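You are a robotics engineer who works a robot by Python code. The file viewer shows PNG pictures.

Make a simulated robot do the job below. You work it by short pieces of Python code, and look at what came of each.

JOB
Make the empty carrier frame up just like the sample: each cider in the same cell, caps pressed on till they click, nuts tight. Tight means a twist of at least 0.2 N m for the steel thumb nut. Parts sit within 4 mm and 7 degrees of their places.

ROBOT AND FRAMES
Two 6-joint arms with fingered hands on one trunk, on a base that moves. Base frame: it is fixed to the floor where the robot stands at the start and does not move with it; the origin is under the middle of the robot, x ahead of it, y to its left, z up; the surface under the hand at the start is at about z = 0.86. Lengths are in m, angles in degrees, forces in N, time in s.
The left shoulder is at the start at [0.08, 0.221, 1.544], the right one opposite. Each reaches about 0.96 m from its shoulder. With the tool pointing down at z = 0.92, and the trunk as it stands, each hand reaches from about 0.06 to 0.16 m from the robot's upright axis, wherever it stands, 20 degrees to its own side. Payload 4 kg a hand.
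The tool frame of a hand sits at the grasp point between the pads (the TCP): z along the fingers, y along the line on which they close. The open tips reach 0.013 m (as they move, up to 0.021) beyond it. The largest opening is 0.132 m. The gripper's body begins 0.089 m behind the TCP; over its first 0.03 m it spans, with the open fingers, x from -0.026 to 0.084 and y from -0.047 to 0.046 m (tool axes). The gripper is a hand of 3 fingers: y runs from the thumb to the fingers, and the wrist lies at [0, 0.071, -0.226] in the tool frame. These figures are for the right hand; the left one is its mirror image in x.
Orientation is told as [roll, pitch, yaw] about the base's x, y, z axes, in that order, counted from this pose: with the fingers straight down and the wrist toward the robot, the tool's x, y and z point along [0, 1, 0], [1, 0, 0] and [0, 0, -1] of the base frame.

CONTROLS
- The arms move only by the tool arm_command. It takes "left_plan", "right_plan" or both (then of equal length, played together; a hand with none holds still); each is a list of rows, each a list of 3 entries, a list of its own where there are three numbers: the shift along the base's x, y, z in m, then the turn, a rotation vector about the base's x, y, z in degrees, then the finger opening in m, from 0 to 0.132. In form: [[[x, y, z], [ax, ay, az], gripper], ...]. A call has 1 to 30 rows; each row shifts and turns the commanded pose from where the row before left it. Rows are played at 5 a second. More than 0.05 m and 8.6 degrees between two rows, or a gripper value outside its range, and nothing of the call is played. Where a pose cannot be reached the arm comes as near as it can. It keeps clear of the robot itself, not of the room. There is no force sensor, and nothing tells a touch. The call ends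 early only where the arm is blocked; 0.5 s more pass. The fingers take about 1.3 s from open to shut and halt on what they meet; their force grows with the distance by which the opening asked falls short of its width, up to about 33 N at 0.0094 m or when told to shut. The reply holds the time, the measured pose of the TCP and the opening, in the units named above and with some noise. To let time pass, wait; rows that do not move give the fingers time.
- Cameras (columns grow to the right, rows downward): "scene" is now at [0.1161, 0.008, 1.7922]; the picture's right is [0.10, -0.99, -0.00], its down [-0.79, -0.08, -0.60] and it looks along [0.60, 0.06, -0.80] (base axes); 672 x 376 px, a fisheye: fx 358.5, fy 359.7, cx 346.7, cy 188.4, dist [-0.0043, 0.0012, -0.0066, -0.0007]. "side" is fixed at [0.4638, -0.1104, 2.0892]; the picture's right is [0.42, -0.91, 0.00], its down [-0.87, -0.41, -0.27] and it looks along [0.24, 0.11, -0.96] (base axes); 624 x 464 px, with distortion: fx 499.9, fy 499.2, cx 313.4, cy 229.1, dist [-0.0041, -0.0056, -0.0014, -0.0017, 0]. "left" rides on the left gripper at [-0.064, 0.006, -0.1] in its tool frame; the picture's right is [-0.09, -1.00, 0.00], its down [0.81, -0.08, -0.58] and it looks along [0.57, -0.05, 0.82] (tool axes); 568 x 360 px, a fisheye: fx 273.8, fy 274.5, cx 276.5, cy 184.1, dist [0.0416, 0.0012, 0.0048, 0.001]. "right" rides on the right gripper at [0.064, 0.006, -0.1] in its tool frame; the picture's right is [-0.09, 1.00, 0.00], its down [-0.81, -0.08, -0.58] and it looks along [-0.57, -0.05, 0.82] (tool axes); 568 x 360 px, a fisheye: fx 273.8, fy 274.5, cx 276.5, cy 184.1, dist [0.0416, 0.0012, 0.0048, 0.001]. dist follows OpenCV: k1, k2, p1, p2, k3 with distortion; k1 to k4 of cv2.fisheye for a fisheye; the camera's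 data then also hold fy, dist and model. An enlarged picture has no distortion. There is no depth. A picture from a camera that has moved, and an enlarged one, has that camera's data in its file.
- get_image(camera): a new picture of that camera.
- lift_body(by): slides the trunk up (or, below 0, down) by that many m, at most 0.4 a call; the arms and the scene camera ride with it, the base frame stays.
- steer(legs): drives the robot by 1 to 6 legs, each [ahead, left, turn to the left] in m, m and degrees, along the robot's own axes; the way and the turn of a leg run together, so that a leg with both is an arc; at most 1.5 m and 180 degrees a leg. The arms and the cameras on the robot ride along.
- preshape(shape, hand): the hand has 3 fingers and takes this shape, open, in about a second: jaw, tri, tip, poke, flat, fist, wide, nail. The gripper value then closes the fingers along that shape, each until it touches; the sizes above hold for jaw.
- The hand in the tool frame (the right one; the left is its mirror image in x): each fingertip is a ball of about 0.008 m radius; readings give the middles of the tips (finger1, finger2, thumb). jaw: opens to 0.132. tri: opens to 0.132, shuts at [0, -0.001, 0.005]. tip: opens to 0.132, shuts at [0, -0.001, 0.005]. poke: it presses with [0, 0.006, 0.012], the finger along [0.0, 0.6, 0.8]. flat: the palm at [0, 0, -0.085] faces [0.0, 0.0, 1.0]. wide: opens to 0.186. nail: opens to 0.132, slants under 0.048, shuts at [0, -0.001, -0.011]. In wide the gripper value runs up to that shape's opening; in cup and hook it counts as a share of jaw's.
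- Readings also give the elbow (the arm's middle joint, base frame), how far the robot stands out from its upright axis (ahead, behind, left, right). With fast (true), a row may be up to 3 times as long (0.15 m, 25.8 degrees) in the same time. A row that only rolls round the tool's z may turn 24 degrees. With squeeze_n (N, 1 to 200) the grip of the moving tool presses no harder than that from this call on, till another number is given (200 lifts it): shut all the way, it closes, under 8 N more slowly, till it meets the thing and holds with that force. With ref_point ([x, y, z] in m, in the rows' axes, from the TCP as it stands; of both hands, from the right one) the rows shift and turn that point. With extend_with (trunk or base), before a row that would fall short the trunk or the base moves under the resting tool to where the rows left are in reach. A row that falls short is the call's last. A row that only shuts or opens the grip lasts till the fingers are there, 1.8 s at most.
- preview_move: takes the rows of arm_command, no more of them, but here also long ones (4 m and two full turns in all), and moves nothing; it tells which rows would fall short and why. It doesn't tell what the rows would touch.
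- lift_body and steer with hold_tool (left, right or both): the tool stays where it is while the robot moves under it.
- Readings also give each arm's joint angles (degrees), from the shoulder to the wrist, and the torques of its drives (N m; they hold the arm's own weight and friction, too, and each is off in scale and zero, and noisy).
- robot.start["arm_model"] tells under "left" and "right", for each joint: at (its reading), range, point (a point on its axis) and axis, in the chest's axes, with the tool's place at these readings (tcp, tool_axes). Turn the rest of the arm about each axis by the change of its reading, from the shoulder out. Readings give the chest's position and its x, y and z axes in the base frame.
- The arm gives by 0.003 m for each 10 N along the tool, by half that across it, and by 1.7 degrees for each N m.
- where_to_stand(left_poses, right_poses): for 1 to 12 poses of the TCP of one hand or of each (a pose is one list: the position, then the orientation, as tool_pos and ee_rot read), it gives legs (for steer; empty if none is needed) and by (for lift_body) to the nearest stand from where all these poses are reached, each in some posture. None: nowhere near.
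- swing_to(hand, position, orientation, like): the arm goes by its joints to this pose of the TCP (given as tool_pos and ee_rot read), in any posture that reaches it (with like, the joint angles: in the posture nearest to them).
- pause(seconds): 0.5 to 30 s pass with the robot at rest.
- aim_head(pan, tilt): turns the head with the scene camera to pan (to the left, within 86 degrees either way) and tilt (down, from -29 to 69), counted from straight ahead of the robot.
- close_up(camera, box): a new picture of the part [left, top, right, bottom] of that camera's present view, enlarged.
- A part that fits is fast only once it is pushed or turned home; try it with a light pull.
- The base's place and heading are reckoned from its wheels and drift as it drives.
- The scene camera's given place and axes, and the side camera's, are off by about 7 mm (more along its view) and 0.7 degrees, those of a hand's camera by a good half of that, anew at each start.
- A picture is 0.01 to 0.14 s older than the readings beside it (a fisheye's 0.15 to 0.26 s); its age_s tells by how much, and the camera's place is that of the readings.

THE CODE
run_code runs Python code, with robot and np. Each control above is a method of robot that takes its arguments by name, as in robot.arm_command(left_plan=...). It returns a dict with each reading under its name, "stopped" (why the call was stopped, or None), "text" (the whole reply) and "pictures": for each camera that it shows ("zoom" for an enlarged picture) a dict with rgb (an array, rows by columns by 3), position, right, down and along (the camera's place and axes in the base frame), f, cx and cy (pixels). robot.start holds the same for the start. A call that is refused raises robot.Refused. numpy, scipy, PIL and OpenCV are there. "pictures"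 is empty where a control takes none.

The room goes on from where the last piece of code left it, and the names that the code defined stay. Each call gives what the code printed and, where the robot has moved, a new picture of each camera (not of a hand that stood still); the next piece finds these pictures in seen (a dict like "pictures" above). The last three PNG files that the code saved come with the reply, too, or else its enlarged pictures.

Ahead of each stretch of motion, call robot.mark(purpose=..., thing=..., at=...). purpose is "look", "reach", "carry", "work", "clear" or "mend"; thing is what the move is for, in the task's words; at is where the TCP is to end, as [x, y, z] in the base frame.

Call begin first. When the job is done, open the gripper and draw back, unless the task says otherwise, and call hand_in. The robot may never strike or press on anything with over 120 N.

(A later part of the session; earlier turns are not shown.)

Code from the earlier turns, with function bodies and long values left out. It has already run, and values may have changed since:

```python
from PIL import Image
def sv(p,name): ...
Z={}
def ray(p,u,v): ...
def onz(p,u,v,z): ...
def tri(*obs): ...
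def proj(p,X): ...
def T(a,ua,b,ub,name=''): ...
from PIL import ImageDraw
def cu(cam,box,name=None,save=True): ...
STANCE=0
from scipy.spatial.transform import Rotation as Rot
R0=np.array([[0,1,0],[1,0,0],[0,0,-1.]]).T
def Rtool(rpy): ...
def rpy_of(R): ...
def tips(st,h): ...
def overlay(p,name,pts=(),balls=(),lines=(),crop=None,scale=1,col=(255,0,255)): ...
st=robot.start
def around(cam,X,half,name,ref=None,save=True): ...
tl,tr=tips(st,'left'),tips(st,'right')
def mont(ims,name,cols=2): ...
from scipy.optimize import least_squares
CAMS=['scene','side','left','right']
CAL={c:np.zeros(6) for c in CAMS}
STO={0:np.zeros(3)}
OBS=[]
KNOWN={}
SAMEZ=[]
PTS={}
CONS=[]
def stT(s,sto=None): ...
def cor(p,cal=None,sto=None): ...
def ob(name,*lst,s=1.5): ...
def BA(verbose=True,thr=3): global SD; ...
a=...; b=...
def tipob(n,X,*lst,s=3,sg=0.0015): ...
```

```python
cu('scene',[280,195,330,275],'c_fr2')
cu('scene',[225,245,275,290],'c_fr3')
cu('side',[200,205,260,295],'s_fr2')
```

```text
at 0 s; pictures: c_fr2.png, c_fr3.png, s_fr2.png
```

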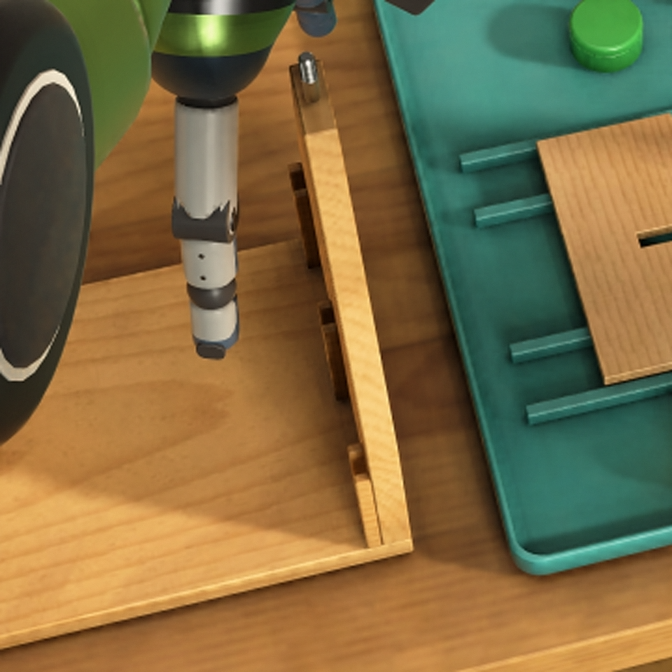

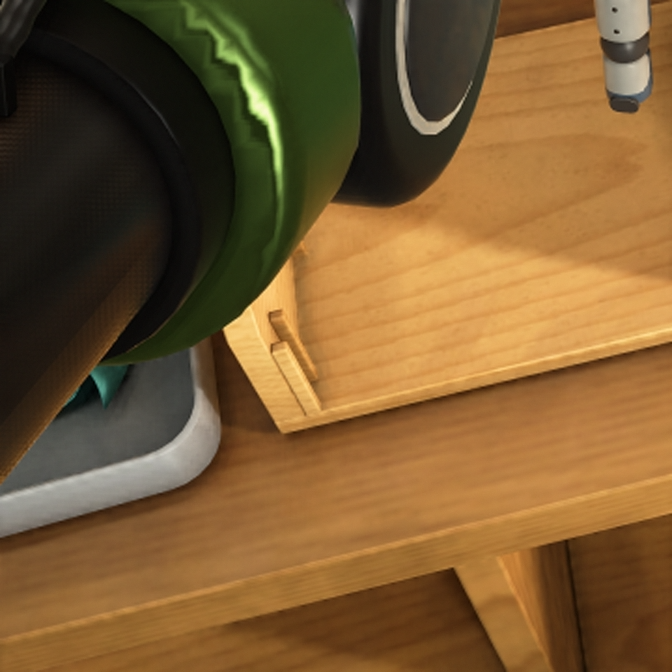

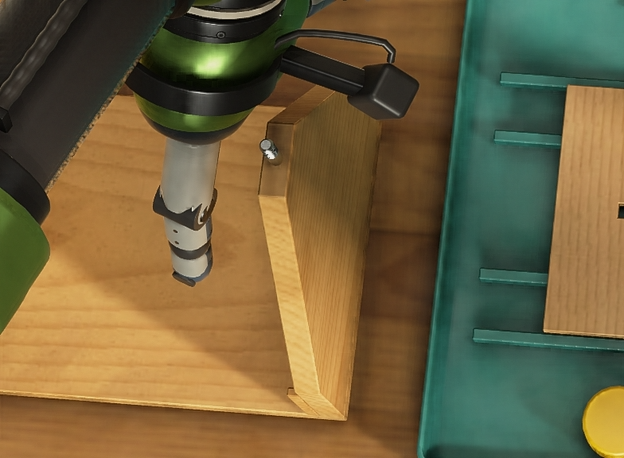

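```python
ob('wR_top_fi',('s_fr2',268,124),('c_fr2',290,68));ob('wR_top_fo',('s_fr2',294,124),('c_fr2',324,64),s=2)
ob('wR_top_no',('s_fr2',286,196),('c_fr2',336,129));ob('wR_top_ni',('s_fr2',259,195),('c_fr2',303,134))
ob('studR',('s_fr2',266,145),('c_fr2',307,58));ob('fr_nr',('s_fr2',347,419),('c_fr2',412,552))
SAMEZ.append((['wR_top_fi','wR_top_fo','wR_top_no','wR_top_ni'],.0003))
BA()
for n in PTS:
    if n[:2] in('wR','st','fr'): print(n,PTS[n],(SD[n]*1000).round(1))
def O(im,u,v,z): return onz(cor(Z[im]),u,v,z)
def TT(*l): return tri(*[(cor(Z[a]),u,v) for a,u,v in l])
sL=O('s_frame',41,157,PTS['studR'][2]);print('studL',sL,np.linalg.norm(sL-PTS['studR']),np.degrees(np.arctan2(*(sL-PTS['studR'])[1::-1]))-90)
nl=O('c_fr3',283,433,0.862);print('nl',nl,np.linalg.norm(nl-PTS['fr_nr']),np.degrees(np.arctan2(*(nl-PTS['fr_nr'])[1::-1]))-90)
print('table edge',O('c_frame',0,645,.862),O('c_frame',672,505,.862),O('0side',0,290,.862),O('0side',600,330,.862))
print('tray',[O('s_tray',*q,.875) for q in [(57,400),(98,23),(531,52),(541,435)]])
print('left cam',TT(('s_fr2',390,92),('c_frame',575,25)),Z['0left']['position'])
```

```text
rms 0.28188494558741034
scene [-2.0059 -2.5654 -1.4886] [0.8406 0.1633 0.0467] sd [2.8 3.4 3.6] [0.19 0.16 0.17]
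side [-0.7985  0.9433  2.8401] [-0.2706 -0.1376  0.2464] sd [3.8 4.  4.3] [0.2  0.18 0.18]
left [ 0.0047 -0.1402 -0.1023] [ 0.003  -0.0002  0.0019] sd [2.5 1.8 4.1] [0.31 0.31 0.31]
right [-0.8067 -1.2562 -7.0286] [ 0.1147 -0.0991 -0.26  ] sd [1.3 1.4 1.6] [0.24 0.21 0.2 ]
fr_nr [0.5507 0.1423 0.8616] [1.5 1.4 3.2]
studR [0.619  0.1728 1.0995] [1.6 1.4 2.6]
wR_top_fi [0.631  0.1834 1.0759] [1.6 1.4 2.5]
wR_top_fo [0.6348 0.1726 1.0759] [1.7 1.4 2.5]
wR_top_ni [0.603  0.1733 1.0759] [1.5 1.4 2.5]
wR_top_no [0.6068 0.1626 1.0759] [1.5 1.3 2.5]
studL [0.549  0.3637 1.0995] 0.20329381253200232 20.153087948915626
nl [0.4763 0.3439 0.862 ] 0.21493744259432154 20.257598443008135
table edge [0.4166 0.4156 0.862 ] [0.5265 0.0819 0.862 ] [0.3008 0.669  0.862 ] [ 0.8228 -0.7014  0.862 ]
tray [array([0.5394, 0.0963, 0.875 ]), array([1.0656, 0.2913, 0.875 ]), array([ 1.2874, -0.3085,  0.875 ]), array([ 0.7631, -0.5006,  0.875 ])]
left cam (array([0.6588, 0.1378, 1.1037]), [0.001, 0.001]) [0.6554 0.1472 1.0854]
at 0 s; pictures: none, as the robot has not moved
```

```python
AM=robot.start['arm_model']
JI=[0,1,3,4,5,6]
def fk(h,q,pts=False):
    m=AM[h];R=np.eye(3);t=np.zeros(3);J=[];P=[]
    for k,i in enumerate(JI):
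        a=np.array(m['axis'][i]);a=a/np.linalg.norm(a);p=np.array(m['point'][i])
        J.append((R@a,R@p+t))
        Ri=Rot.from_rotvec(a*np.radians(q[k]-m['at'][i])).as_matrix()
        t=R@(p-Ri@p)+t;R=R@Ri
    A=np.array(m['tool_axes']).T
    return R@np.array(m['tcp'])+t,R@A,J
LIM=np.array([AM['left']['range'][i] for i in JI])
def ik(h,p,R,q0,it=60):
    q=np.array(q0,float)
    for _ in range(it):
        pp,RR,J=fk(h,q)
        e=np.r_[p-pp,0.3*Rot.from_matrix(R@RR.T).as_rotvec()]
        if np.linalg.norm(e)<1e-4: return q,True
        M=np.array([np.r_[np.cross(a,pp-o),0.3*a] for a,o in J]).T
        dq=np.degrees(M.T@np.linalg.solve(M@M.T+1e-5*np.eye(6),e))
        q+=dq*min(1,25/np.abs(dq).max())
    return q,False
def margin(q): return float(np.min(np.minimum(q-LIM[:,0],LIM[:,1]-q)))
def Rz(d): return Rot.from_euler('z',d,degrees=True).as_matrix()
def Rx(d): return Rot.from_euler('x',d,degrees=True).as_matrix()
def Ry(d): return Rot.from_euler('y',d,degrees=True).as_matrix()
def iks(h,p,R):
    # closed form, in chest frame; elbow-up only; returns both wrist branches
    m=AM[h];w=p+R@(np.array(m['tool_axes'])@(np.array(m['point'][5])-m['tcp']))
    s=np.array(m['point'][1]);d=w-s;az=np.degrees(np.arctan2(d[1],d[0]))
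    e0=np.array(m['point'][3])-s;f0=np.array(m['point'][5])-m['point'][3]
    L1,L2=np.linalg.norm(e0),np.linalg.norm(f0);D=np.linalg.norm(d)
    c=(D*D-L1*L1-L2*L2)/(2*L1*L2)
    if abs(c)>1: return []
    el=np.degrees(np.arccos(c));el0=np.degrees(np.arccos(e0@f0/L1/L2))
    out=[]
    pit=np.degrees(np.arctan2(d[2],np.hypot(*d[:2])));be=np.degrees(np.arctan2(L2*np.sin(np.radians(el)),L1+L2*c))
    p0=np.degrees(np.arctan2(e0[2],np.hypot(*e0[:2])))
    return az,pit,be,el,el0,p0,L1,L2
for h in('left','right'):
    q=[AM[h]['at'][i] for i in JI];p,R,J=fk(h,q);print(p,iks(h,p,R))
    for k in range(6):
        qq=np.array(q,float);qq[k]+=10;print(k,fk(h,qq)[2][4][1]-J[4][1])
```

```text
[ 0.6407  0.2122 -0.5532] (np.float64(-0.7743351996028842), np.float64(-27.238963417263697), np.float64(6.659807060242265), np.float64(13.955992977984499), np.float64(13.954086068083251), np.float64(-33.89850808527327), np.float64(0.3768892675574617), np.float64(0.34417200641539686))
0 [-0.0082  0.1104 -0.    ]
1 [ 0.0472 -0.0006  0.1155]
2 [ 0.0155 -0.0002  0.058 ]
3 [ 0. -0.  0.]
4 [0. 0. 0.]
5 [0. 0. 0.]
[ 0.6409 -0.2163 -0.553 ] (np.float64(0.4051273095925463), np.float64(-27.215375827483886), np.float64(6.664077498805224), np.float64(13.967036731434355), np.float64(13.964793141904922), np.float64(-33.879146513684894), np.float64(0.3768995356855723), np.float64(0.3440833910551337))
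0 [-0.0089 -0.1103 -0.    ]
1 [0.0472 0.0003 0.1155]
2 [0.0154 0.0001 0.058 ]
3 [-0. -0. -0.]
4 [0. 0. 0.]
5 [0. 0. 0.]
at 0 s; pictures: none, as the robot has not moved
```

```python
print(TT(('0side',283,453),('0right',118,40)))
zb=TT(('0side',283,453),('0right',118,40))[0][2]
for q in [(160,464),(180,415),(195,398),(220,391),(260,404),(300,428),(310,445),(311,464)]: print(q,O('0side',*q,zb))
YAW=20.2;U=Rz(YAW)[:,0];V=Rz(YAW)[:,1];RT=Rz(YAW)
def uv(X): return RT.T@np.array(X)
def xy(u,v,z): return RT@np.array([u,v,z])
cu('scene',[170,230,520,376],'c_low')
cu('side',[130,270,400,464],'s_low')
cu('side',[255,85,395,190],'s_t4')
```

```text
(array([ 0.1557, -0.134 ,  0.2618]), [0.0022, 0.0022])
(160, 464) [-0.0481  0.2288  0.2618]
(180, 415) [0.1173 0.2426 0.2618]
(195, 398) [0.1881 0.2222 0.2618]
(220, 391) [0.245  0.1542 0.2618]
(260, 404) [0.2646 0.0086 0.2618]
(300, 428) [ 0.2517 -0.1502  0.2618]
(310, 445) [ 0.2168 -0.204   0.2618]
(311, 464) [ 0.1641 -0.2322  0.2618]
at 0 s; pictures: c_low.png, s_low.png, s_t4.png
```

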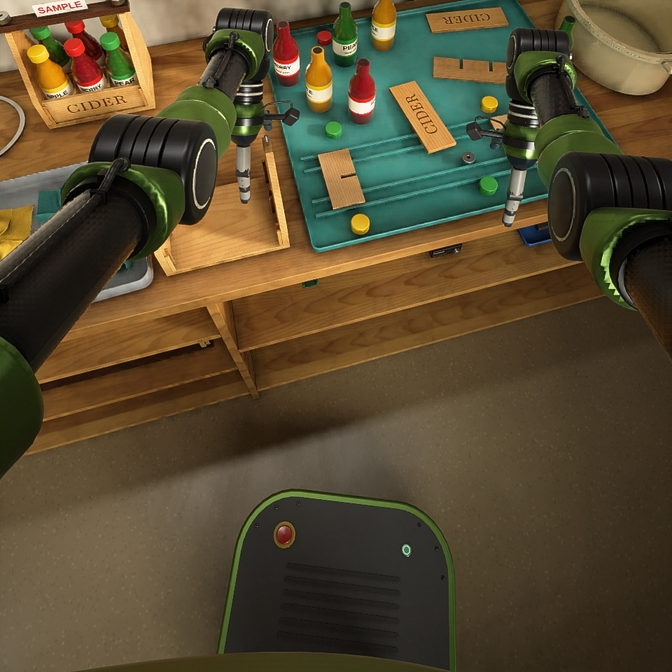

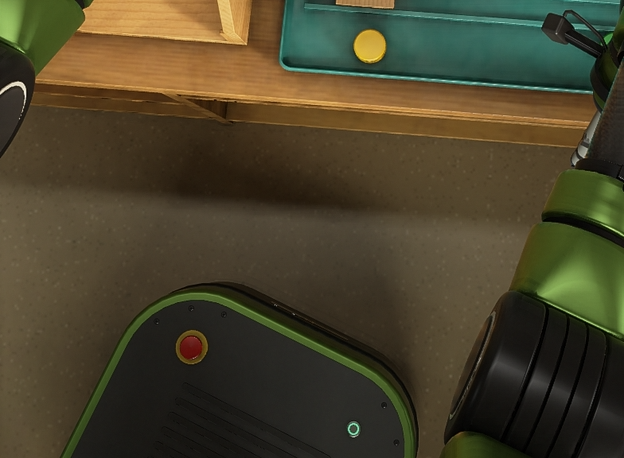

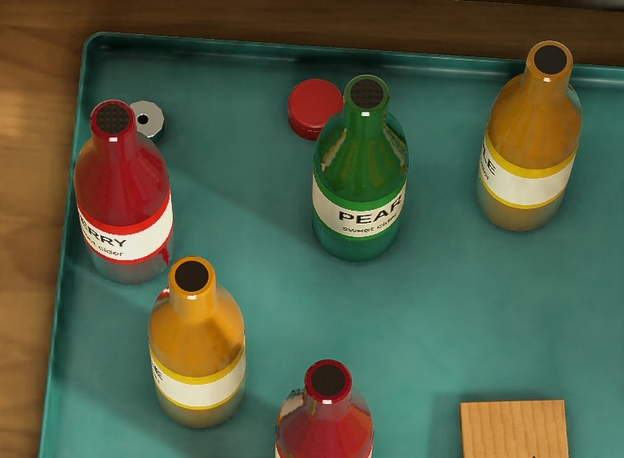

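```python
print('post foot',TT(('c_low',256,398),('s_low',230,124)))
print('post foot uv',uv(TT(('c_low',256,398),('s_low',230,124))[0]))
for q in [(30,454),(256,394),(590,302)]: print(uv(O('c_low',*q,0.0)),uv(O('c_low',*q,0.05)))
print('edge',[uv(O('c_low',*q,0.862)) for q in [(60,330),(400,241)]],uv(O('s_low',300,91,.862)))
print('wall',uv(O('s_t2',500,25,.862)),uv(O('0side',230,78,.862)))
PTS['nut2']=O('s_t4',143,119,PTS['nut1'][2]);PTS['capR1']=O('s_t4',315,102,PTS['capG1'][2])
for n in PTS:
    if n[0]!='t': print(n,uv(PTS[n]))
print('tray',[uv(O('s_tray',*q,.875)) for q in [(57,400),(98,23),(531,52),(541,435)]])
print('pot',[uv(O('0side',*q,1.0)) for q in [(540,150),(545,200),(580,110),(580,245)]])
print('shelf on wall',TT(('0scene',58,68),('0scene',58,68)) if 0 else '')
cu('scene',[0,0,400,200],'c_wall')
```

```text
post foot (array([ 0.4726,  0.2883, -0.0189]), [0.0032, 0.0032])
post foot uv [ 0.543   0.1074 -0.0189]
[0.5558 0.7364 0.    ] [0.5435 0.7151 0.05  ]
[0.5509 0.1069 0.    ] [0.5387 0.1031 0.05  ]
[ 0.5523 -0.9825  0.    ] [ 0.5401 -0.956   0.05  ]
edge [array([0.5159, 0.3338, 0.862 ]), array([ 0.5276, -0.2515,  0.862 ])] [ 0.5209 -0.1187  0.862 ]
wall [ 1.1466 -0.7213  0.862 ] [1.1431 0.0309 0.862 ]
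S_g [0.992  0.197  1.0401]
S_nl [0.95   0.3718 0.8616]
S_nr [0.9535 0.1573 0.8615]
S_nutL [1.0255 0.367  1.1057]
S_nutR [1.0273 0.1628 1.1056]
S_r [0.9919 0.2625 1.0401]
S_y [0.9905 0.3287 1.0401]
bG1 [ 0.9884 -0.2697  1.0261]
bG2 [ 0.8333 -0.6968  1.0261]
bR1 [ 0.8214 -0.2608  1.0261]
bR2 [ 0.9614 -0.1335  1.0261]
bY1 [ 0.8739 -0.1853  1.0261]
bY2 [ 1.0156 -0.3677  1.0261]
capG1 [ 0.7899 -0.1941  0.8829]
capG2 [ 0.5888 -0.445   0.8828]
capR2 [ 0.5883 -0.7054  0.8829]
capY1 [ 0.5722 -0.1888  0.8829]
capY2 [ 0.7749 -0.5289  0.8828]
d1_0 [ 0.737  -0.1488  0.8785]
d1_1 [ 0.7373 -0.2107  0.8785]
d1_2 [ 0.6141 -0.2105  0.8785]
d1_3 [ 0.6139 -0.149   0.8785]
d2_0 [ 0.7381 -0.5135  0.8785]
d2_1 [ 0.7385 -0.5747  0.8786]
d2_2 [ 0.6142 -0.5745  0.8784]
fr_nr [ 0.566  -0.0567  0.8616]
h_far [ 0.7885 -0.6299  0.8869]
h_near [ 0.5843 -0.6295  0.8869]
ld_0 [ 0.8842 -0.4463  0.8705]
ld_1 [ 0.9405 -0.4684  0.8705]
ld_2 [ 0.8724 -0.6442  0.8706]
ld_3 [ 0.8159 -0.6224  0.8704]
nut1 [ 0.6552 -0.432   0.8833]
s1_a [ 0.686  -0.3602  0.8855]
s1_b [ 0.6926 -0.4211  0.884 ]
s1_c [ 0.8748 -0.3402  0.8717]
s1_d [ 0.8806 -0.4014  0.8718]
s2_0 [ 1.0797 -0.499   0.874 ]
s2_1 [ 1.0578 -0.6865  0.874 ]
s2_2 [ 0.9972 -0.6789  0.874 ]
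s2_3 [ 1.0182 -0.4913  0.874 ]
studR [ 0.6406 -0.0515  1.0995]
wR_top_fi [ 0.6555 -0.0457  1.0759]
wR_top_fo [ 0.6553 -0.0572  1.0759]
wR_top_ni [ 0.6258 -0.0455  1.0759]
wR_top_no [ 0.6256 -0.0569  1.0759]
nut2 [ 1.0395 -0.136   0.8833]
capR1 [ 1.0592 -0.2399  0.8829]
tray [array([ 0.5395, -0.0959,  0.875 ]), array([ 1.1006, -0.0945,  0.875 ]), array([ 1.1017, -0.7341,  0.875 ]), array([ 0.5433, -0.7333,  0.875 ])]
pot [array([ 0.9252, -0.7535,  1.    ]), array([ 0.8011, -0.7599,  1.    ]), array([ 1.0378, -0.8544,  1.    ]), array([ 0.7004, -0.8339,  1.    ])]
shelf on wall
at 0 s; pictures: c_wall.png
```

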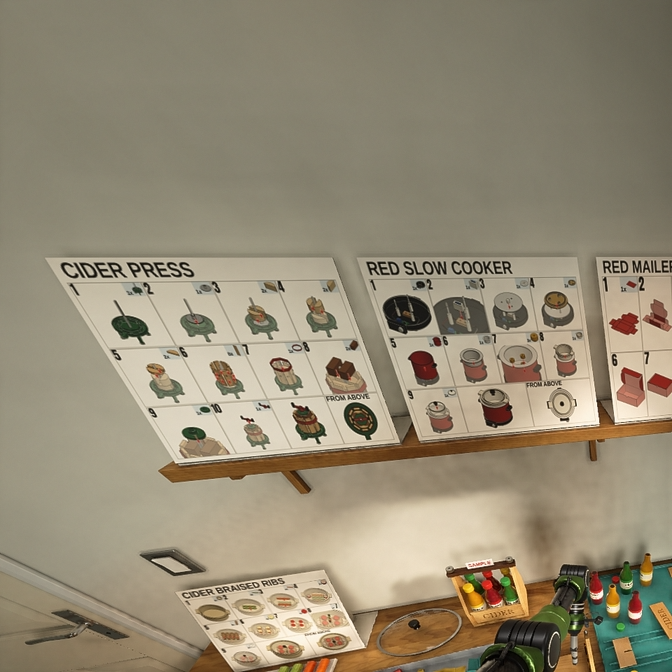

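```python
o,d=ray(cor(Z['c_wall']),308,491);t=(1.145-uv(o)[0])/uv(d)[0];print('bracket foot',uv(o+t*d))
o,d=ray(cor(Z['c_wall']),594,459);t=(1.145-uv(o)[0])/uv(d)[0];print('bracket foot',uv(o+t*d))
def rot(a,deg):
    t=np.radians(deg);K=np.array([[0,-a[2],a[1]],[a[2],0,-a[0]],[-a[1],a[0],0]]);return np.eye(3)+np.sin(t)*K+(1-np.cos(t))*K@K
def un(a): a=np.array(a,float);return a/np.linalg.norm(a)
def sang(a,x,y):
    x=x-a*(a@x);y=y-a*(a@y);return np.degrees(np.arctan2(a@np.cross(x,y),x@y))
KM={}
for h in('left','right'):
    m=AM[h];A0=np.array(m['tool_axes']).T;Uu,_,Vt=np.linalg.svd(A0);A0=Uu@Vt
    s=np.array(m['point'][1]);e0=np.array(m['point'][3])-s;f0=np.array(m['point'][5])-m['point'][3]
    KM[h]=dict(A0=A0,s=s,e0=e0,f0=f0,L1=np.linalg.norm(e0),L2=np.linalg.norm(f0),ax=[un(m['axis'][i]) for i in JI],at=np.array([m['at'][i] for i in JI]),wt=A0.T@(np.array(m['point'][5])-m['tcp']))
    k=KM[h];k['el0']=np.degrees(np.arccos(un(e0)@un(f0)));k['p0']=np.degrees(np.arctan2(e0[2],np.hypot(*e0[:2])));w0=e0+f0;k['az0']=np.degrees(np.arctan2(w0[1],w0[0]))
wrap=lambda a:(a+180)%360-180
def ikc(h,p,R):
    k=KM[h];w=p+R@k['wt'];d=w-k['s'];L1,L2=k['L1'],k['L2'];D=np.linalg.norm(d)
    c=(D*D-L1*L1-L2*L2)/(2*L1*L2)
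    if abs(c)>1: return []
    el=np.degrees(np.arccos(c));be=np.degrees(np.arctan2(L2*np.sin(np.radians(el)),L1+L2*c))
    az=np.degrees(np.arctan2(d[1],d[0]));pit=np.degrees(np.arctan2(d[2],np.hypot(*d[:2])))
    d1=(az-k['az0'])*(1 if h=='left' else -1);d2=pit-be-k['p0'];d4=el-k['el0']
    ax=k['ax'];R12=rot(ax[0],d1)@rot(ax[1],d2);Ra=R12@rot(ax[2],d4);M=Ra.T@R@k['A0'].T
    a5,a6,a7=ax[3:];t=M@a7;g=np.degrees(np.arccos(np.clip(a5@t,-1,1)))
    g0=np.degrees(np.arccos(a5@a7));sg=1
    if g0<90: g0=180-g0;g=180-g
    out=[]
    for q6 in(-g,g):
        d6=q6+g0;R6=rot(a6,d6);d5=sang(a5,R6@a7,t);N=(rot(a5,d5)@R6).T@M;d7=sang(a7,a6,N@a6)
        q=k['at']+[d1,d2,d4,d5,d6,d7];q[3]=wrap(q[3]);q[5]=wrap(q[5]);out.append(q)
    return out
rng=np.random.default_rng(0)
for h in('left','right'):
    for _ in range(3):
        q=rng.uniform([-50,0,30,-150,-110,-160],[50,70,120,150,110,160]);p,R,_=fk(h,q);print(h,q.round(1),[x.round(1) for x in ikc(h,p,R)])
```

```text
bracket foot [1.145  0.6534 1.3607]
bracket foot [ 1.145  -0.1957  1.3612]
left [  13.7   18.9   33.7 -145.    68.9  132.1] [array([ 13.6,  18.9,  33.7,  35. , -68.9, -47.9]), array([  13.6,   18.9,   33.7, -145. ,   68.9,  132.1])]
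left [  10.7   51.1   78.9  130.5   69.5 -159.1] [array([ 10.7,  51.1,  78.9, -49.5, -69.5,  20.9]), array([  10.7,   51.1,   78.9,  130.5,   69.5, -159.1])]
left [ 35.7   2.4  95.7 -97.3  79.9  13.3] [array([  35.6,    2.3,   95.7,   82.7,  -79.8, -166.7]), array([ 35.6,   2.3,  95.7, -97.3,  79.8,  13.2])]
right [ -20.    29.6   32.5 -112.7   37.5   47.1] [array([ -20. ,   29.6,   32.5,   67.3,  -37.6, -133. ]), array([ -20. ,   29.6,   32.5, -112.7,   37.6,   47. ])]
right [ 11.5  26.9 119.7 144.3  40.8  48.1] [array([  11.5,   26.9,  119.7,  -35.8,  -40.8, -131.9]), array([ 11.5,  26.9, 119.7, 144.2,  40.8,  48.2])]
right [ 18.8  27.2  42.2  66.4   5.6 -60.7] [array([  18.8,   27.2,   42.2, -113.4,   -5.6,  119.2]), array([ 18.8,  27.2,  42.2,  66.5,   5.6, -60.8])]
at 0 s; pictures: none, as the robot has not moved
```

```python
def chest(bu,bv,hd,cz): 
    Rc=Rz(hd)@Ry(0.23); return Rc,np.array([bu,bv,cz])+Rz(hd)@[0.0057,0,0]
def ikw(h,p,R,C):
    return ikc(h,C[0].T@(np.array(p)-C[1]),C[0].T@R)
def Rd(yaw): return Rz(yaw)@R0
def yawranges(h,p,C,mg=3):
    out=[]
    for b in(0,1):
        ok=[]
        for y in range(-180,180,2):
            s=ikw(h,p,Rd(y),C); ok.append(bool(s) and margin(s[b])>mg and s[b][2]>18)
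        r=[];ys=list(range(-180,180,2))
        if all(ok): out.append('all');continue
        for i in range(180):
            if ok[i] and not ok[i-1]:
                j=i
                while ok[(j+1)%180]: j+=1
                r.append((ys[i],ys[i]+2*(j-i)))
        out.append(r)
    return out
TG=[('left','long ins',(0.64,0.05,0.93)),('left','long above',(0.64,0.05,1.0)),('left','front ins',(0.573,0.05,0.93)),('left','back ins',(0.708,0.05,0.93)),
('left','bottle ins',(0.607,0.116,1.03)),('left','bottle above',(0.674,0.116,1.12)),('left','nutL',(0.64,0.152,1.10)),('left','capR1',(1.059,-0.24,0.885)),('left','nut2',(1.04,-0.136,0.885)),('left','bG1',(0.988,-0.27,1.03)),('left','capY1',(0.572,-0.189,0.885)),
('right','long',(0.878,-0.545,0.885)),('right','slat2',(1.038,-0.589,0.885)),('right','slat1',(0.77,-0.381,0.89)),('right','div1',(0.676,-0.18,0.885)),('right','div2',(0.676,-0.544,0.885)),('right','handle',(0.686,-0.63,0.89)),('right','handle ins',(0.64,0.05,1.10)),('right','nutR',(0.64,-0.05,1.10)),('right','bY2',(1.016,-0.368,1.03)),('right','bottle ins',(0.674,0.05,1.03)),('right','capR2',(0.588,-0.705,0.885))]
for bv,cz in[(-0.33,1.58),(-0.33,1.42),(-0.33,1.25)]:
    C=chest(0.205,bv,0,cz);print('---',bv,cz)
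    for h,n,p in TG: print(h,n,yawranges(h,p,C))
```

```text
--- -0.33 1.58
left long ins [[(-148, -34), (82, 196)], [(-136, -34), (82, 184)]]
left long above [[(-148, -52), (100, 196)], [(-132, -52), (100, 180)]]
left front ins [[(-144, -34), (90, 202)], [(-132, -34), (90, 190)]]
left back ins [[(-152, -26), (66, 192)], [(-138, -26), (66, 180)]]
left bottle ins [[(-136, -48), (118, 206)], [(-120, -48), (118, 190)]]
left bottle above [[(-138, -68), (128, 198)], [(-124, -68), (128, 184)]]
left nutL [[(-132, -58), (130, 206)], [(-118, -58), (130, 190)]]
left capR1 [[], []]
left nut2 [[], []]
left bG1 [[], []]
left capY1 [[(32, 158), (170, 298)], [(-180, -62), (32, 148)]]
right long [[(-174, -136), (136, 174)], [(-166, -136), (136, 166)]]
right slat2 [[], []]
right slat1 [[(-154, -44), (84, 192)], [(-142, -44), (84, 182)]]
right div1 [[(-130, -46), (132, 216)], [(-120, -46), (132, 206)]]
right div2 [[(-172, -34), (36, 174)], [(-160, -34), (36, 162)]]
right handle [[(22, 162), (176, 316)], [(-172, -44), (22, 150)]]
right handle ins [[(-112, -54), (174, 230)], [(-96, -54), (174, 216)]]
right nutR [[(-116, -4), (112, 224)], [(-100, -4), (112, 208)]]
right bY2 [[], []]
right bottle ins [[], []]
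right capR2 [[(18, 146), (160, 290)], [(18, 136), (170, 290)]]
--- -0.33 1.42
left long ins [[(-146, -72), (120, 194)], [(-130, -72), (120, 178)]]
left long above [[(-144, -86), (134, 192)], [(-130, -86), (134, 178)]]
left front ins [[(-142, -70), (128, 198)], [(-126, -70), (128, 184)]]
left back ins [[(-148, -70), (112, 190)], [(-134, -70), (112, 174)]]
left bottle ins [[(-132, -84), (152, 202)], [(-120, -84), (152, 188)]]
left bottle above [[(-132, -112), (172, 192)], [(-124, -112), (172, 184)]]
left nutL [[(-128, -98), (172, 200)], [(-118, -98), (172, 190)]]
left capR1 [[], []]
left nut2 [[], []]
left bG1 [[(98, 156), (178, 236)], [(-166, -124), (98, 140)]]
left capY1 [[(76, 156), (174, 254)], [(-172, -106), (76, 142)]]
right long [[(-170, -40), (40, 172)], [(-154, -40), (40, 156)]]
right slat2 [[], []]
right slat1 [[(-150, -56), (94, 190)], [(-136, -56), (94, 174)]]
right div1 [[(-126, -26), (112, 214)], [(-112, -26), (112, 198)]]
right div2 [[(-170, -86), (88, 172)], [(-154, -86), (88, 156)]]
right handle [[(76, 158), (178, 262)], [(-166, -98), (76, 144)]]
right handle ins [[(-108, -22), (140, 228)], [(-92, -22), (140, 212)]]
right nutR [[(-112, -44), (154, 222)], [(-98, -44), (154, 206)]]
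right bY2 [[(-156, -128), (156, 184)], [(-142, -128), (156, 170)]]
right bottle ins [[(-112, -48), (164, 226)], [(-96, -48), (164, 210)]]
right capR2 [[(62, 144), (162, 244)], [(62, 130), (178, 244)]]
--- -0.33 1.25
left long ins [[(-138, -122), (170, 188)], [(-132, -122), (170, 180)]]
left long above [[], []]
left front ins [[], []]
left back ins [[(-144, -112), (152, 184)], [(-134, -112), (154, 174)]]
left bottle ins [[], []]
left bottle above [[], []]
left nutL [[], []]
left capR1 [[], []]
left nut2 [[(-172, -140), (136, 168)], [(-156, -140), (136, 152)]]
left bG1 [[(-180, -108), (82, 154)], [(-164, -108), (82, 138)]]
left capY1 [[], []]
right long [[(-166, -94), (96, 168)], [(-152, -94), (96, 152)]]
right slat2 [[(-174, -138), (132, 168)], [(-158, -138), (132, 152)]]
right slat1 [[(-146, -92), (130, 186)], [(-134, -92), (130, 172)]]
right div1 [[(-124, -62), (148, 210)], [(-110, -62), (148, 196)]]
right div2 [[(-164, -124), (126, 166)], [(-154, -124), (126, 156)]]
right handle [[(-176, -136), (114, 154)], [(-166, -136), (114, 144)]]
right handle ins [[(-106, -32), (152, 224)], [(-92, -32), (152, 212)]]
right nutR [[(-170, -144), (-108, -80)], [(-170, -152), (-98, -80)]]
right bY2 [[(-154, -108), (136, 182)], [(-138, -108), (136, 166)]]
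right bottle ins [[(-110, -34), (148, 224)], [(-94, -34), (148, 208)]]
right capR2 [[(104, 138), (168, 202)], [(104, 128), (178, 202)]]
at 0 s; pictures: none, as the robot has not moved
```

```python
TG=[('left','long ins',(0.64,0.05,0.93)),('left','long above',(0.64,0.05,1.02)),('left','front ins',(0.573,0.05,0.93)),('left','back ins',(0.708,0.05,0.93)),
('left','bottle ins',(0.607,0.116,1.03)),('left','bottle above',(0.674,0.116,1.12)),('left','nutL',(0.64,0.152,1.10)),('left','capY1',(0.572,-0.189,0.885)),
('right','capR1',(1.059,-0.24,0.885)),('right','nut2',(1.04,-0.136,0.885)),('right','bG1',(0.988,-0.27,1.03)),('right','bG1 up',(0.95,-0.27,1.11)),('right','capY1',(0.572,-0.189,0.885)),
('right','long',(0.878,-0.545,0.885)),('right','slat2',(1.038,-0.589,0.885)),('right','slat1',(0.77,-0.381,0.89)),('right','div1',(0.676,-0.18,0.885)),('right','div2',(0.676,-0.544,0.885)),('right','handle',(0.686,-0.63,0.89)),('right','handle ins',(0.64,0.05,1.10)),('right','nutR',(0.64,-0.05,1.10)),('right','nutL',(0.64,0.152,1.10)),('right','bY2',(1.016,-0.368,1.03)),('right','bG2',(0.833,-0.697,1.03)),('right','bottle ins BL',(0.674,0.116,1.03)),('right','bottle ins FR',(0.607,-0.016,1.03)),('right','bottle ab FR',(0.607,-0.016,1.12)),('right','capR2',(0.588,-0.705,0.885)),('right','capG2',(0.589,-0.445,0.885))]
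for bu,bv,hd in[(0.19,-0.28,30)]:
  print('shoulders',chest(bu,bv,hd,1.5)[1]+Rz(hd)@KM['left']['s'],chest(bu,bv,hd,1.5)[1]+Rz(hd)@KM['right']['s'])
  for cz in(1.585,1.50,1.40):
    C=chest(bu,bv,hd,cz);print('---',bv,cz)
    for h,n,p in TG: print(h,n,yawranges(h,p,C,mg=1.5)[0])
```

```text
shoulders [ 0.1484 -0.049   1.5004] [ 0.3692 -0.4315  1.5004]
--- -0.28 1.585
left long ins [(-162, 184)]
left long above [(-160, -54), (76, 184)]
left front ins [(-160, -30), (56, 186)]
left back ins [(-164, -76), (96, 184)]
left bottle ins [(-152, -50), (90, 192)]
left bottle above [(-152, -64), (98, 188)]
left nutL [(-148, -58), (102, 192)]
left capY1 [(168, 516)]
right capR1 []
right nut2 []
right bG1 [(-158, -78), (108, 188)]
right bG1 up [(-156, -48), (80, 186)]
right capY1 [(-124, 12), (88, 224)]
right long [(66, 162), (174, 270)]
right slat2 []
right slat1 [(-166, -14), (28, 182)]
right div1 [(-134, 20), (58, 214)]
right div2 [(18, 154), (166, 302)]
right handle [(2, 142), (154, 296)]
right handle ins [(-110, -16), (136, 232)]
right nutR [(-116, -34), (142, 224)]
right nutL [(-106, -6), (136, 236)]
right bY2 [(-166, -96), (108, 178)]
right bG2 [(30, 142), (158, 270)]
right bottle ins BL [(-112, -22), (144, 234)]
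right bottle ins FR [(-112, -12), (132, 232)]
right bottle ab FR [(-110, -30), (150, 230)]
right capR2 [(-18, 124), (134, 276)]
right capG2 [(-178, -44), (38, 172)]
--- -0.28 1.5
left long ins [(-160, -52), (74, 184)]
left long above [(-158, -74), (96, 182)]
left front ins [(-158, -60), (86, 184)]
left back ins [(-162, -18), (38, 182)]
left bottle ins [(-150, -68), (108, 190)]
left bottle above [(-152, -80), (114, 186)]
left nutL [(-146, -74), (118, 192)]
left capY1 [(40, 154), (170, 284)]
right capR1 []
right nut2 []
right bG1 [(-156, -46), (76, 186)]
right bG1 up [(-154, -70), (102, 184)]
right capY1 [(-124, -20), (120, 224)]
right long [(8, 160), (176, 328)]
right slat2 []
right slat1 [(-166, -58), (72, 180)]
right div1 [(-134, -26), (104, 212)]
right div2 [(50, 154), (168, 272)]
right handle [(36, 140), (156, 260)]
right handle ins [(-108, -32), (154, 230)]
right nutR [(-114, -50), (160, 224)]
right nutL [(-104, -4), (134, 236)]
right bY2 [(-166, -66), (76, 176)]
right bG2 [(52, 140), (160, 248)]
right bottle ins BL [(-110, 14), (108, 232)]
right bottle ins FR [(-110, -30), (150, 230)]
right bottle ab FR [(-108, -48), (168, 228)]
right capR2 [(16, 122), (136, 242)]
right capG2 [(-178, -74), (68, 172)]
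--- -0.28 1.4
left long ins [(-158, -76), (98, 182)]
left long above [(-156, -94), (116, 180)]
left front ins [(-156, -80), (106, 184)]
left back ins [(-160, -66), (86, 180)]
left bottle ins [(-148, -90), (128, 188)]
left bottle above [(-148, -100), (136, 184)]
left nutL [(-144, -96), (140, 188)]
left capY1 [(66, 152), (170, 258)]
right capR1 [(-158, -130), (162, 188)]
right nut2 []
right bG1 [(-154, -64), (94, 184)]
right bG1 up [(-152, -88), (120, 182)]
right capY1 [(-122, -42), (142, 222)]
right long [(62, 158), (176, 274)]
right slat2 [(104, 160), (174, 230)]
right slat1 [(-164, -80), (96, 178)]
right div1 [(-132, -48), (128, 210)]
right div2 [(72, 152), (168, 248)]
right handle [(58, 140), (156, 238)]
right handle ins [(-106, -52), (174, 228)]
right nutR [(-174, -140), (-110, -78)]
right nutL [(-104, -26), (156, 234)]
right bY2 [(-164, -70), (80, 176)]
right bG2 [(72, 138), (162, 228)]
right bottle ins BL [(-108, -22), (144, 230)]
right bottle ins FR [(-108, -50), (170, 228)]
right bottle ab FR [(-162, -136), (-104, -78)]
right capR2 [(40, 120), (138, 218)]
right capG2 [(-176, -98), (90, 170)]
at 0 s; pictures: none, as the robot has not moved
```

```python
def onp(im,u,v,ax,val):
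    p=cor(Z[im]) if isinstance(im,str) else cor(im)
    o,d=ray(p,u,v);o=uv(o);d=uv(d);return o+d*(val-o[ax])/d[ax]
cu('left',[280,235,325,295],'l3')
cu('scene',[178,150,232,195],'c_sam3')
cu('right',[420,110,500,190],'r5')
for q in[(238,183),(250,182),(273,177),(284,176),(246,328),(258,326),(286,322),(299,320),(250,381),(258,191),(330,174)]: print(q,onp('l2',*q,1,0.146),onp('l2',*q,1,0.140))
```

```text
(238, 183) [0.7116 0.146  0.8769] [0.7104 0.14   0.8823]
(250, 182) [0.707  0.146  0.8775] [0.7059 0.14   0.8828]
(273, 177) [0.6982 0.146  0.8771] [0.6974 0.14   0.8824]
(284, 176) [0.6941 0.146  0.8775] [0.6934 0.14   0.8829]
(246, 328) [0.7116 0.146  0.9359] [0.7104 0.14   0.9397]
(258, 326) [0.7077 0.146  0.9358] [0.7067 0.14   0.9397]
(286, 322) [0.6988 0.146  0.936 ] [0.6979 0.14   0.9398]
(299, 320) [0.6947 0.146  0.936 ] [0.6939 0.14   0.9398]
(250, 381) [0.7113 0.146  0.9531] [0.7101 0.14   0.9565]
(258, 191) [0.7043 0.146  0.8824] [0.7033 0.14   0.8876]
(330, 174) [0.6773 0.146  0.8805] [0.677  0.14   0.8857]
at 0 s; pictures: l3.png, c_sam3.png, r5.png
```

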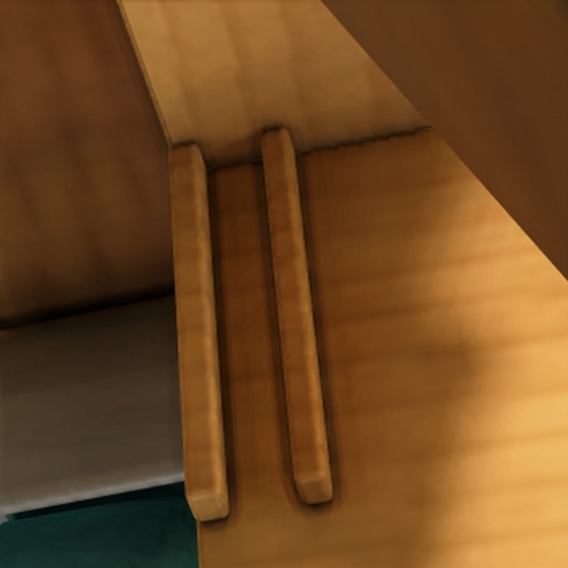

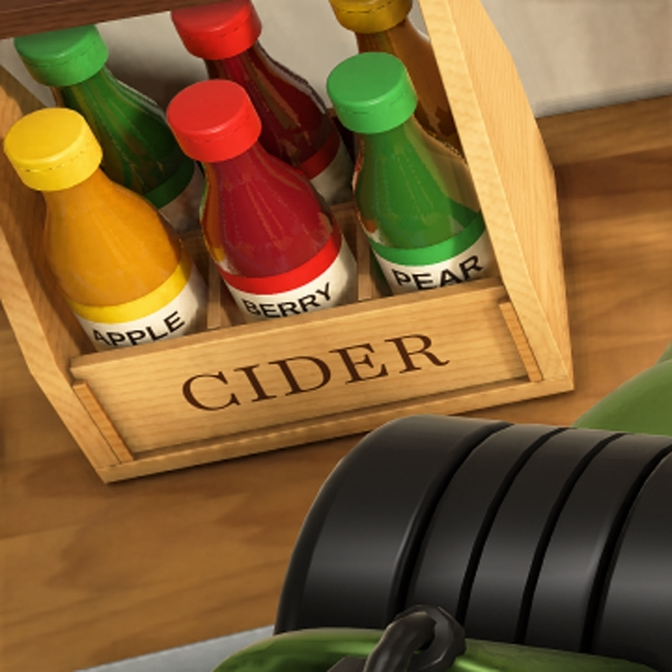

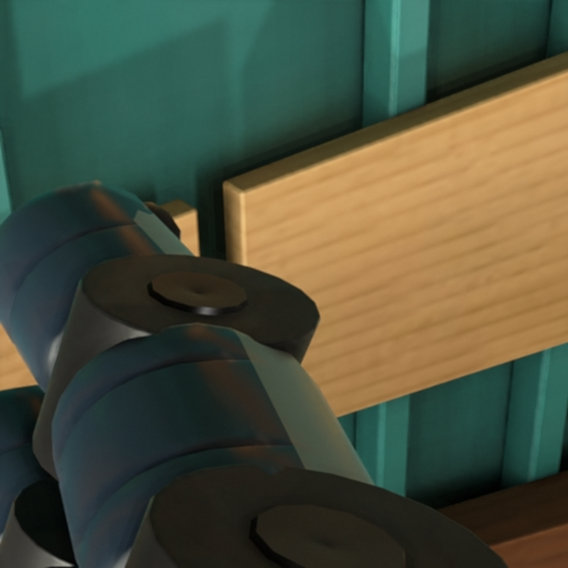

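```python
def vert(im,top,bot,z):
    X=onp(im,*top,2,z);o,d=ray(cor(Z[im]),*bot);o=uv(o);d=uv(d)
    t=((X-o)[:2]@d[:2])/(d[:2]@d[:2]);Y=o+t*d;return X,Y,X[2]-Y[2]
print('slat',vert('r1',(483,169),(459,170),0.884))
print('div',vert('r5',(244,193),(223,181),0.8785), onp('r5',197,209,2,.8785))
print('div',vert('r2',(224,191),(209,186),0.8785))
print('long',vert('r2',(378,331),(361,324),0.8705))
print('handle',vert('r2',(389,349),(355,333),0.8869),onp('r2',376,391,2,.8869))
print('handle corners',[onp('s_t3',*q,2,.8869) for q in[(320,80),(354,80),(357,384),(321,384)]])
print('nut',onp('r1',270,310,2,.8833),onp('r1',369,270,2,.8833),onp('r1',303,291,2,.8833),onp('r1',335,291,2,.8833))
print('cap',onp('s_t1',131,384,2,.88),onp('s_t1',191,384,2,.88))
print('neck',onp('s_t4',169,275,2,1.026),onp('s_t4',215,275,2,1.026),'body',onp('s_t4',149,350,2,.94),onp('s_t4',246,350,2,.94))
print('slots long',[onp('s_t2',*q,2,.8705) for q in[(90,294),(179,332),(191,338),(161,376),(172,381),(281,378),(293,384),(384,423)]])
print('slot d1',[onp('s_t1',*q,2,.8785) for q in[(216,199),(215,212),(161,196),(161,209)]])
print('ribs',[onp('s_t1',*q,2,.8735)[0] for q in[(300,101),(300,109),(300,151),(300,158),(300,271),(300,279),(300,322),(300,330)]])
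print('l3',[onp('l3',*q,1,0.141) for q in[(172,148),(199,143),(262,131),(290,126),(189,490),(222,485),(297,475),(328,472)]],[onp('l3',*q,1,0.146) for q in[(197,521),(229,517),(304,504),(333,500),(206,168),(263,160),(430,128)]])
print('sample slat',[onp('s_sam2',*q,0,0.9565) for q in[(27,301),(522,327),(29,314),(103,386)]])
```

```text
slat (array([ 0.6929, -0.4215,  0.884 ]), array([ 0.6928, -0.4215,  0.8755]), np.float64(0.008518048339790307))
div (array([ 0.6804, -0.5133,  0.8785]), array([ 0.6803, -0.5134,  0.8723]), np.float64(0.0061574582321602955)) [ 0.6725 -0.513   0.8785]
div (array([ 0.738 , -0.5137,  0.8785]), array([ 0.7381, -0.5137,  0.8719]), np.float64(0.006637501494764275))
long (array([ 0.8162, -0.6229,  0.8705]), array([ 0.816 , -0.6231,  0.8636]), np.float64(0.006941850566897778))
handle (array([ 0.8039, -0.6166,  0.8869]), array([ 0.804 , -0.6166,  0.8732]), np.float64(0.013709201811867855)) [ 0.805  -0.642   0.8869]
handle corners [array([ 0.8029, -0.6161,  0.8869]), array([ 0.8049, -0.6422,  0.8869]), array([ 0.5709, -0.6425,  0.8869]), array([ 0.5688, -0.6163,  0.8869])]
nut [ 0.6429 -0.4311  0.8833] [ 0.6672 -0.4325  0.8833] [ 0.6514 -0.4302  0.8833] [ 0.6589 -0.4338  0.8833]
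cap [ 0.5705 -0.1725  0.88  ] [ 0.5731 -0.2058  0.88  ]
neck [ 0.8736 -0.1732  1.026 ] [ 0.8755 -0.1974  1.026 ] body [ 0.8657 -0.1587  0.94  ] [ 0.8699 -0.2133  0.94  ]
slots long [array([ 0.9407, -0.4685,  0.8705]), array([ 0.9202, -0.5223,  0.8705]), array([ 0.9169, -0.5295,  0.8705]), array([ 0.8912, -0.5121,  0.8705]), array([ 0.8885, -0.5187,  0.8705]), array([ 0.8954, -0.5833,  0.8705]), array([ 0.8921, -0.5904,  0.8705]), array([ 0.8716, -0.6442,  0.8705])]
slot d1 [array([ 0.6799, -0.2108,  0.8785]), array([ 0.6723, -0.2108,  0.8785]), array([ 0.6792, -0.1794,  0.8785]), array([ 0.6716, -0.1801,  0.8785])]
ribs [np.float64(0.7429058603348792), np.float64(0.7381067057714759), np.float64(0.7130682006126006), np.float64(0.7089205868157622), np.float64(0.6429531476206534), np.float64(0.6383522309691403), np.float64(0.6137762587232342), np.float64(0.609232421478992)]
l3 [array([0.7112, 0.141 , 0.8811]), array([0.7072, 0.141 , 0.8811]), array([0.6981, 0.141 , 0.881 ]), array([0.6941, 0.141 , 0.881 ]), array([0.7114, 0.141 , 0.9348]), array([0.7073, 0.141 , 0.9348]), array([0.698, 0.141, 0.935]), array([0.6942, 0.141 , 0.9352])] [array([0.7116, 0.146 , 0.9358]), array([0.7076, 0.146 , 0.9359]), array([0.6982, 0.146 , 0.9357]), array([0.6946, 0.146 , 0.9358]), array([0.7074, 0.146 , 0.8815]), array([0.6991, 0.146 , 0.8819]), array([0.675 , 0.146 , 0.8815])]
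sample slat [array([0.9565, 0.3608, 0.9298]), array([0.9565, 0.1718, 0.9371]), array([0.9565, 0.3649, 0.9189]), array([0.9565, 0.3618, 0.8592])]
at 0 s; pictures: none, as the robot has not moved
```

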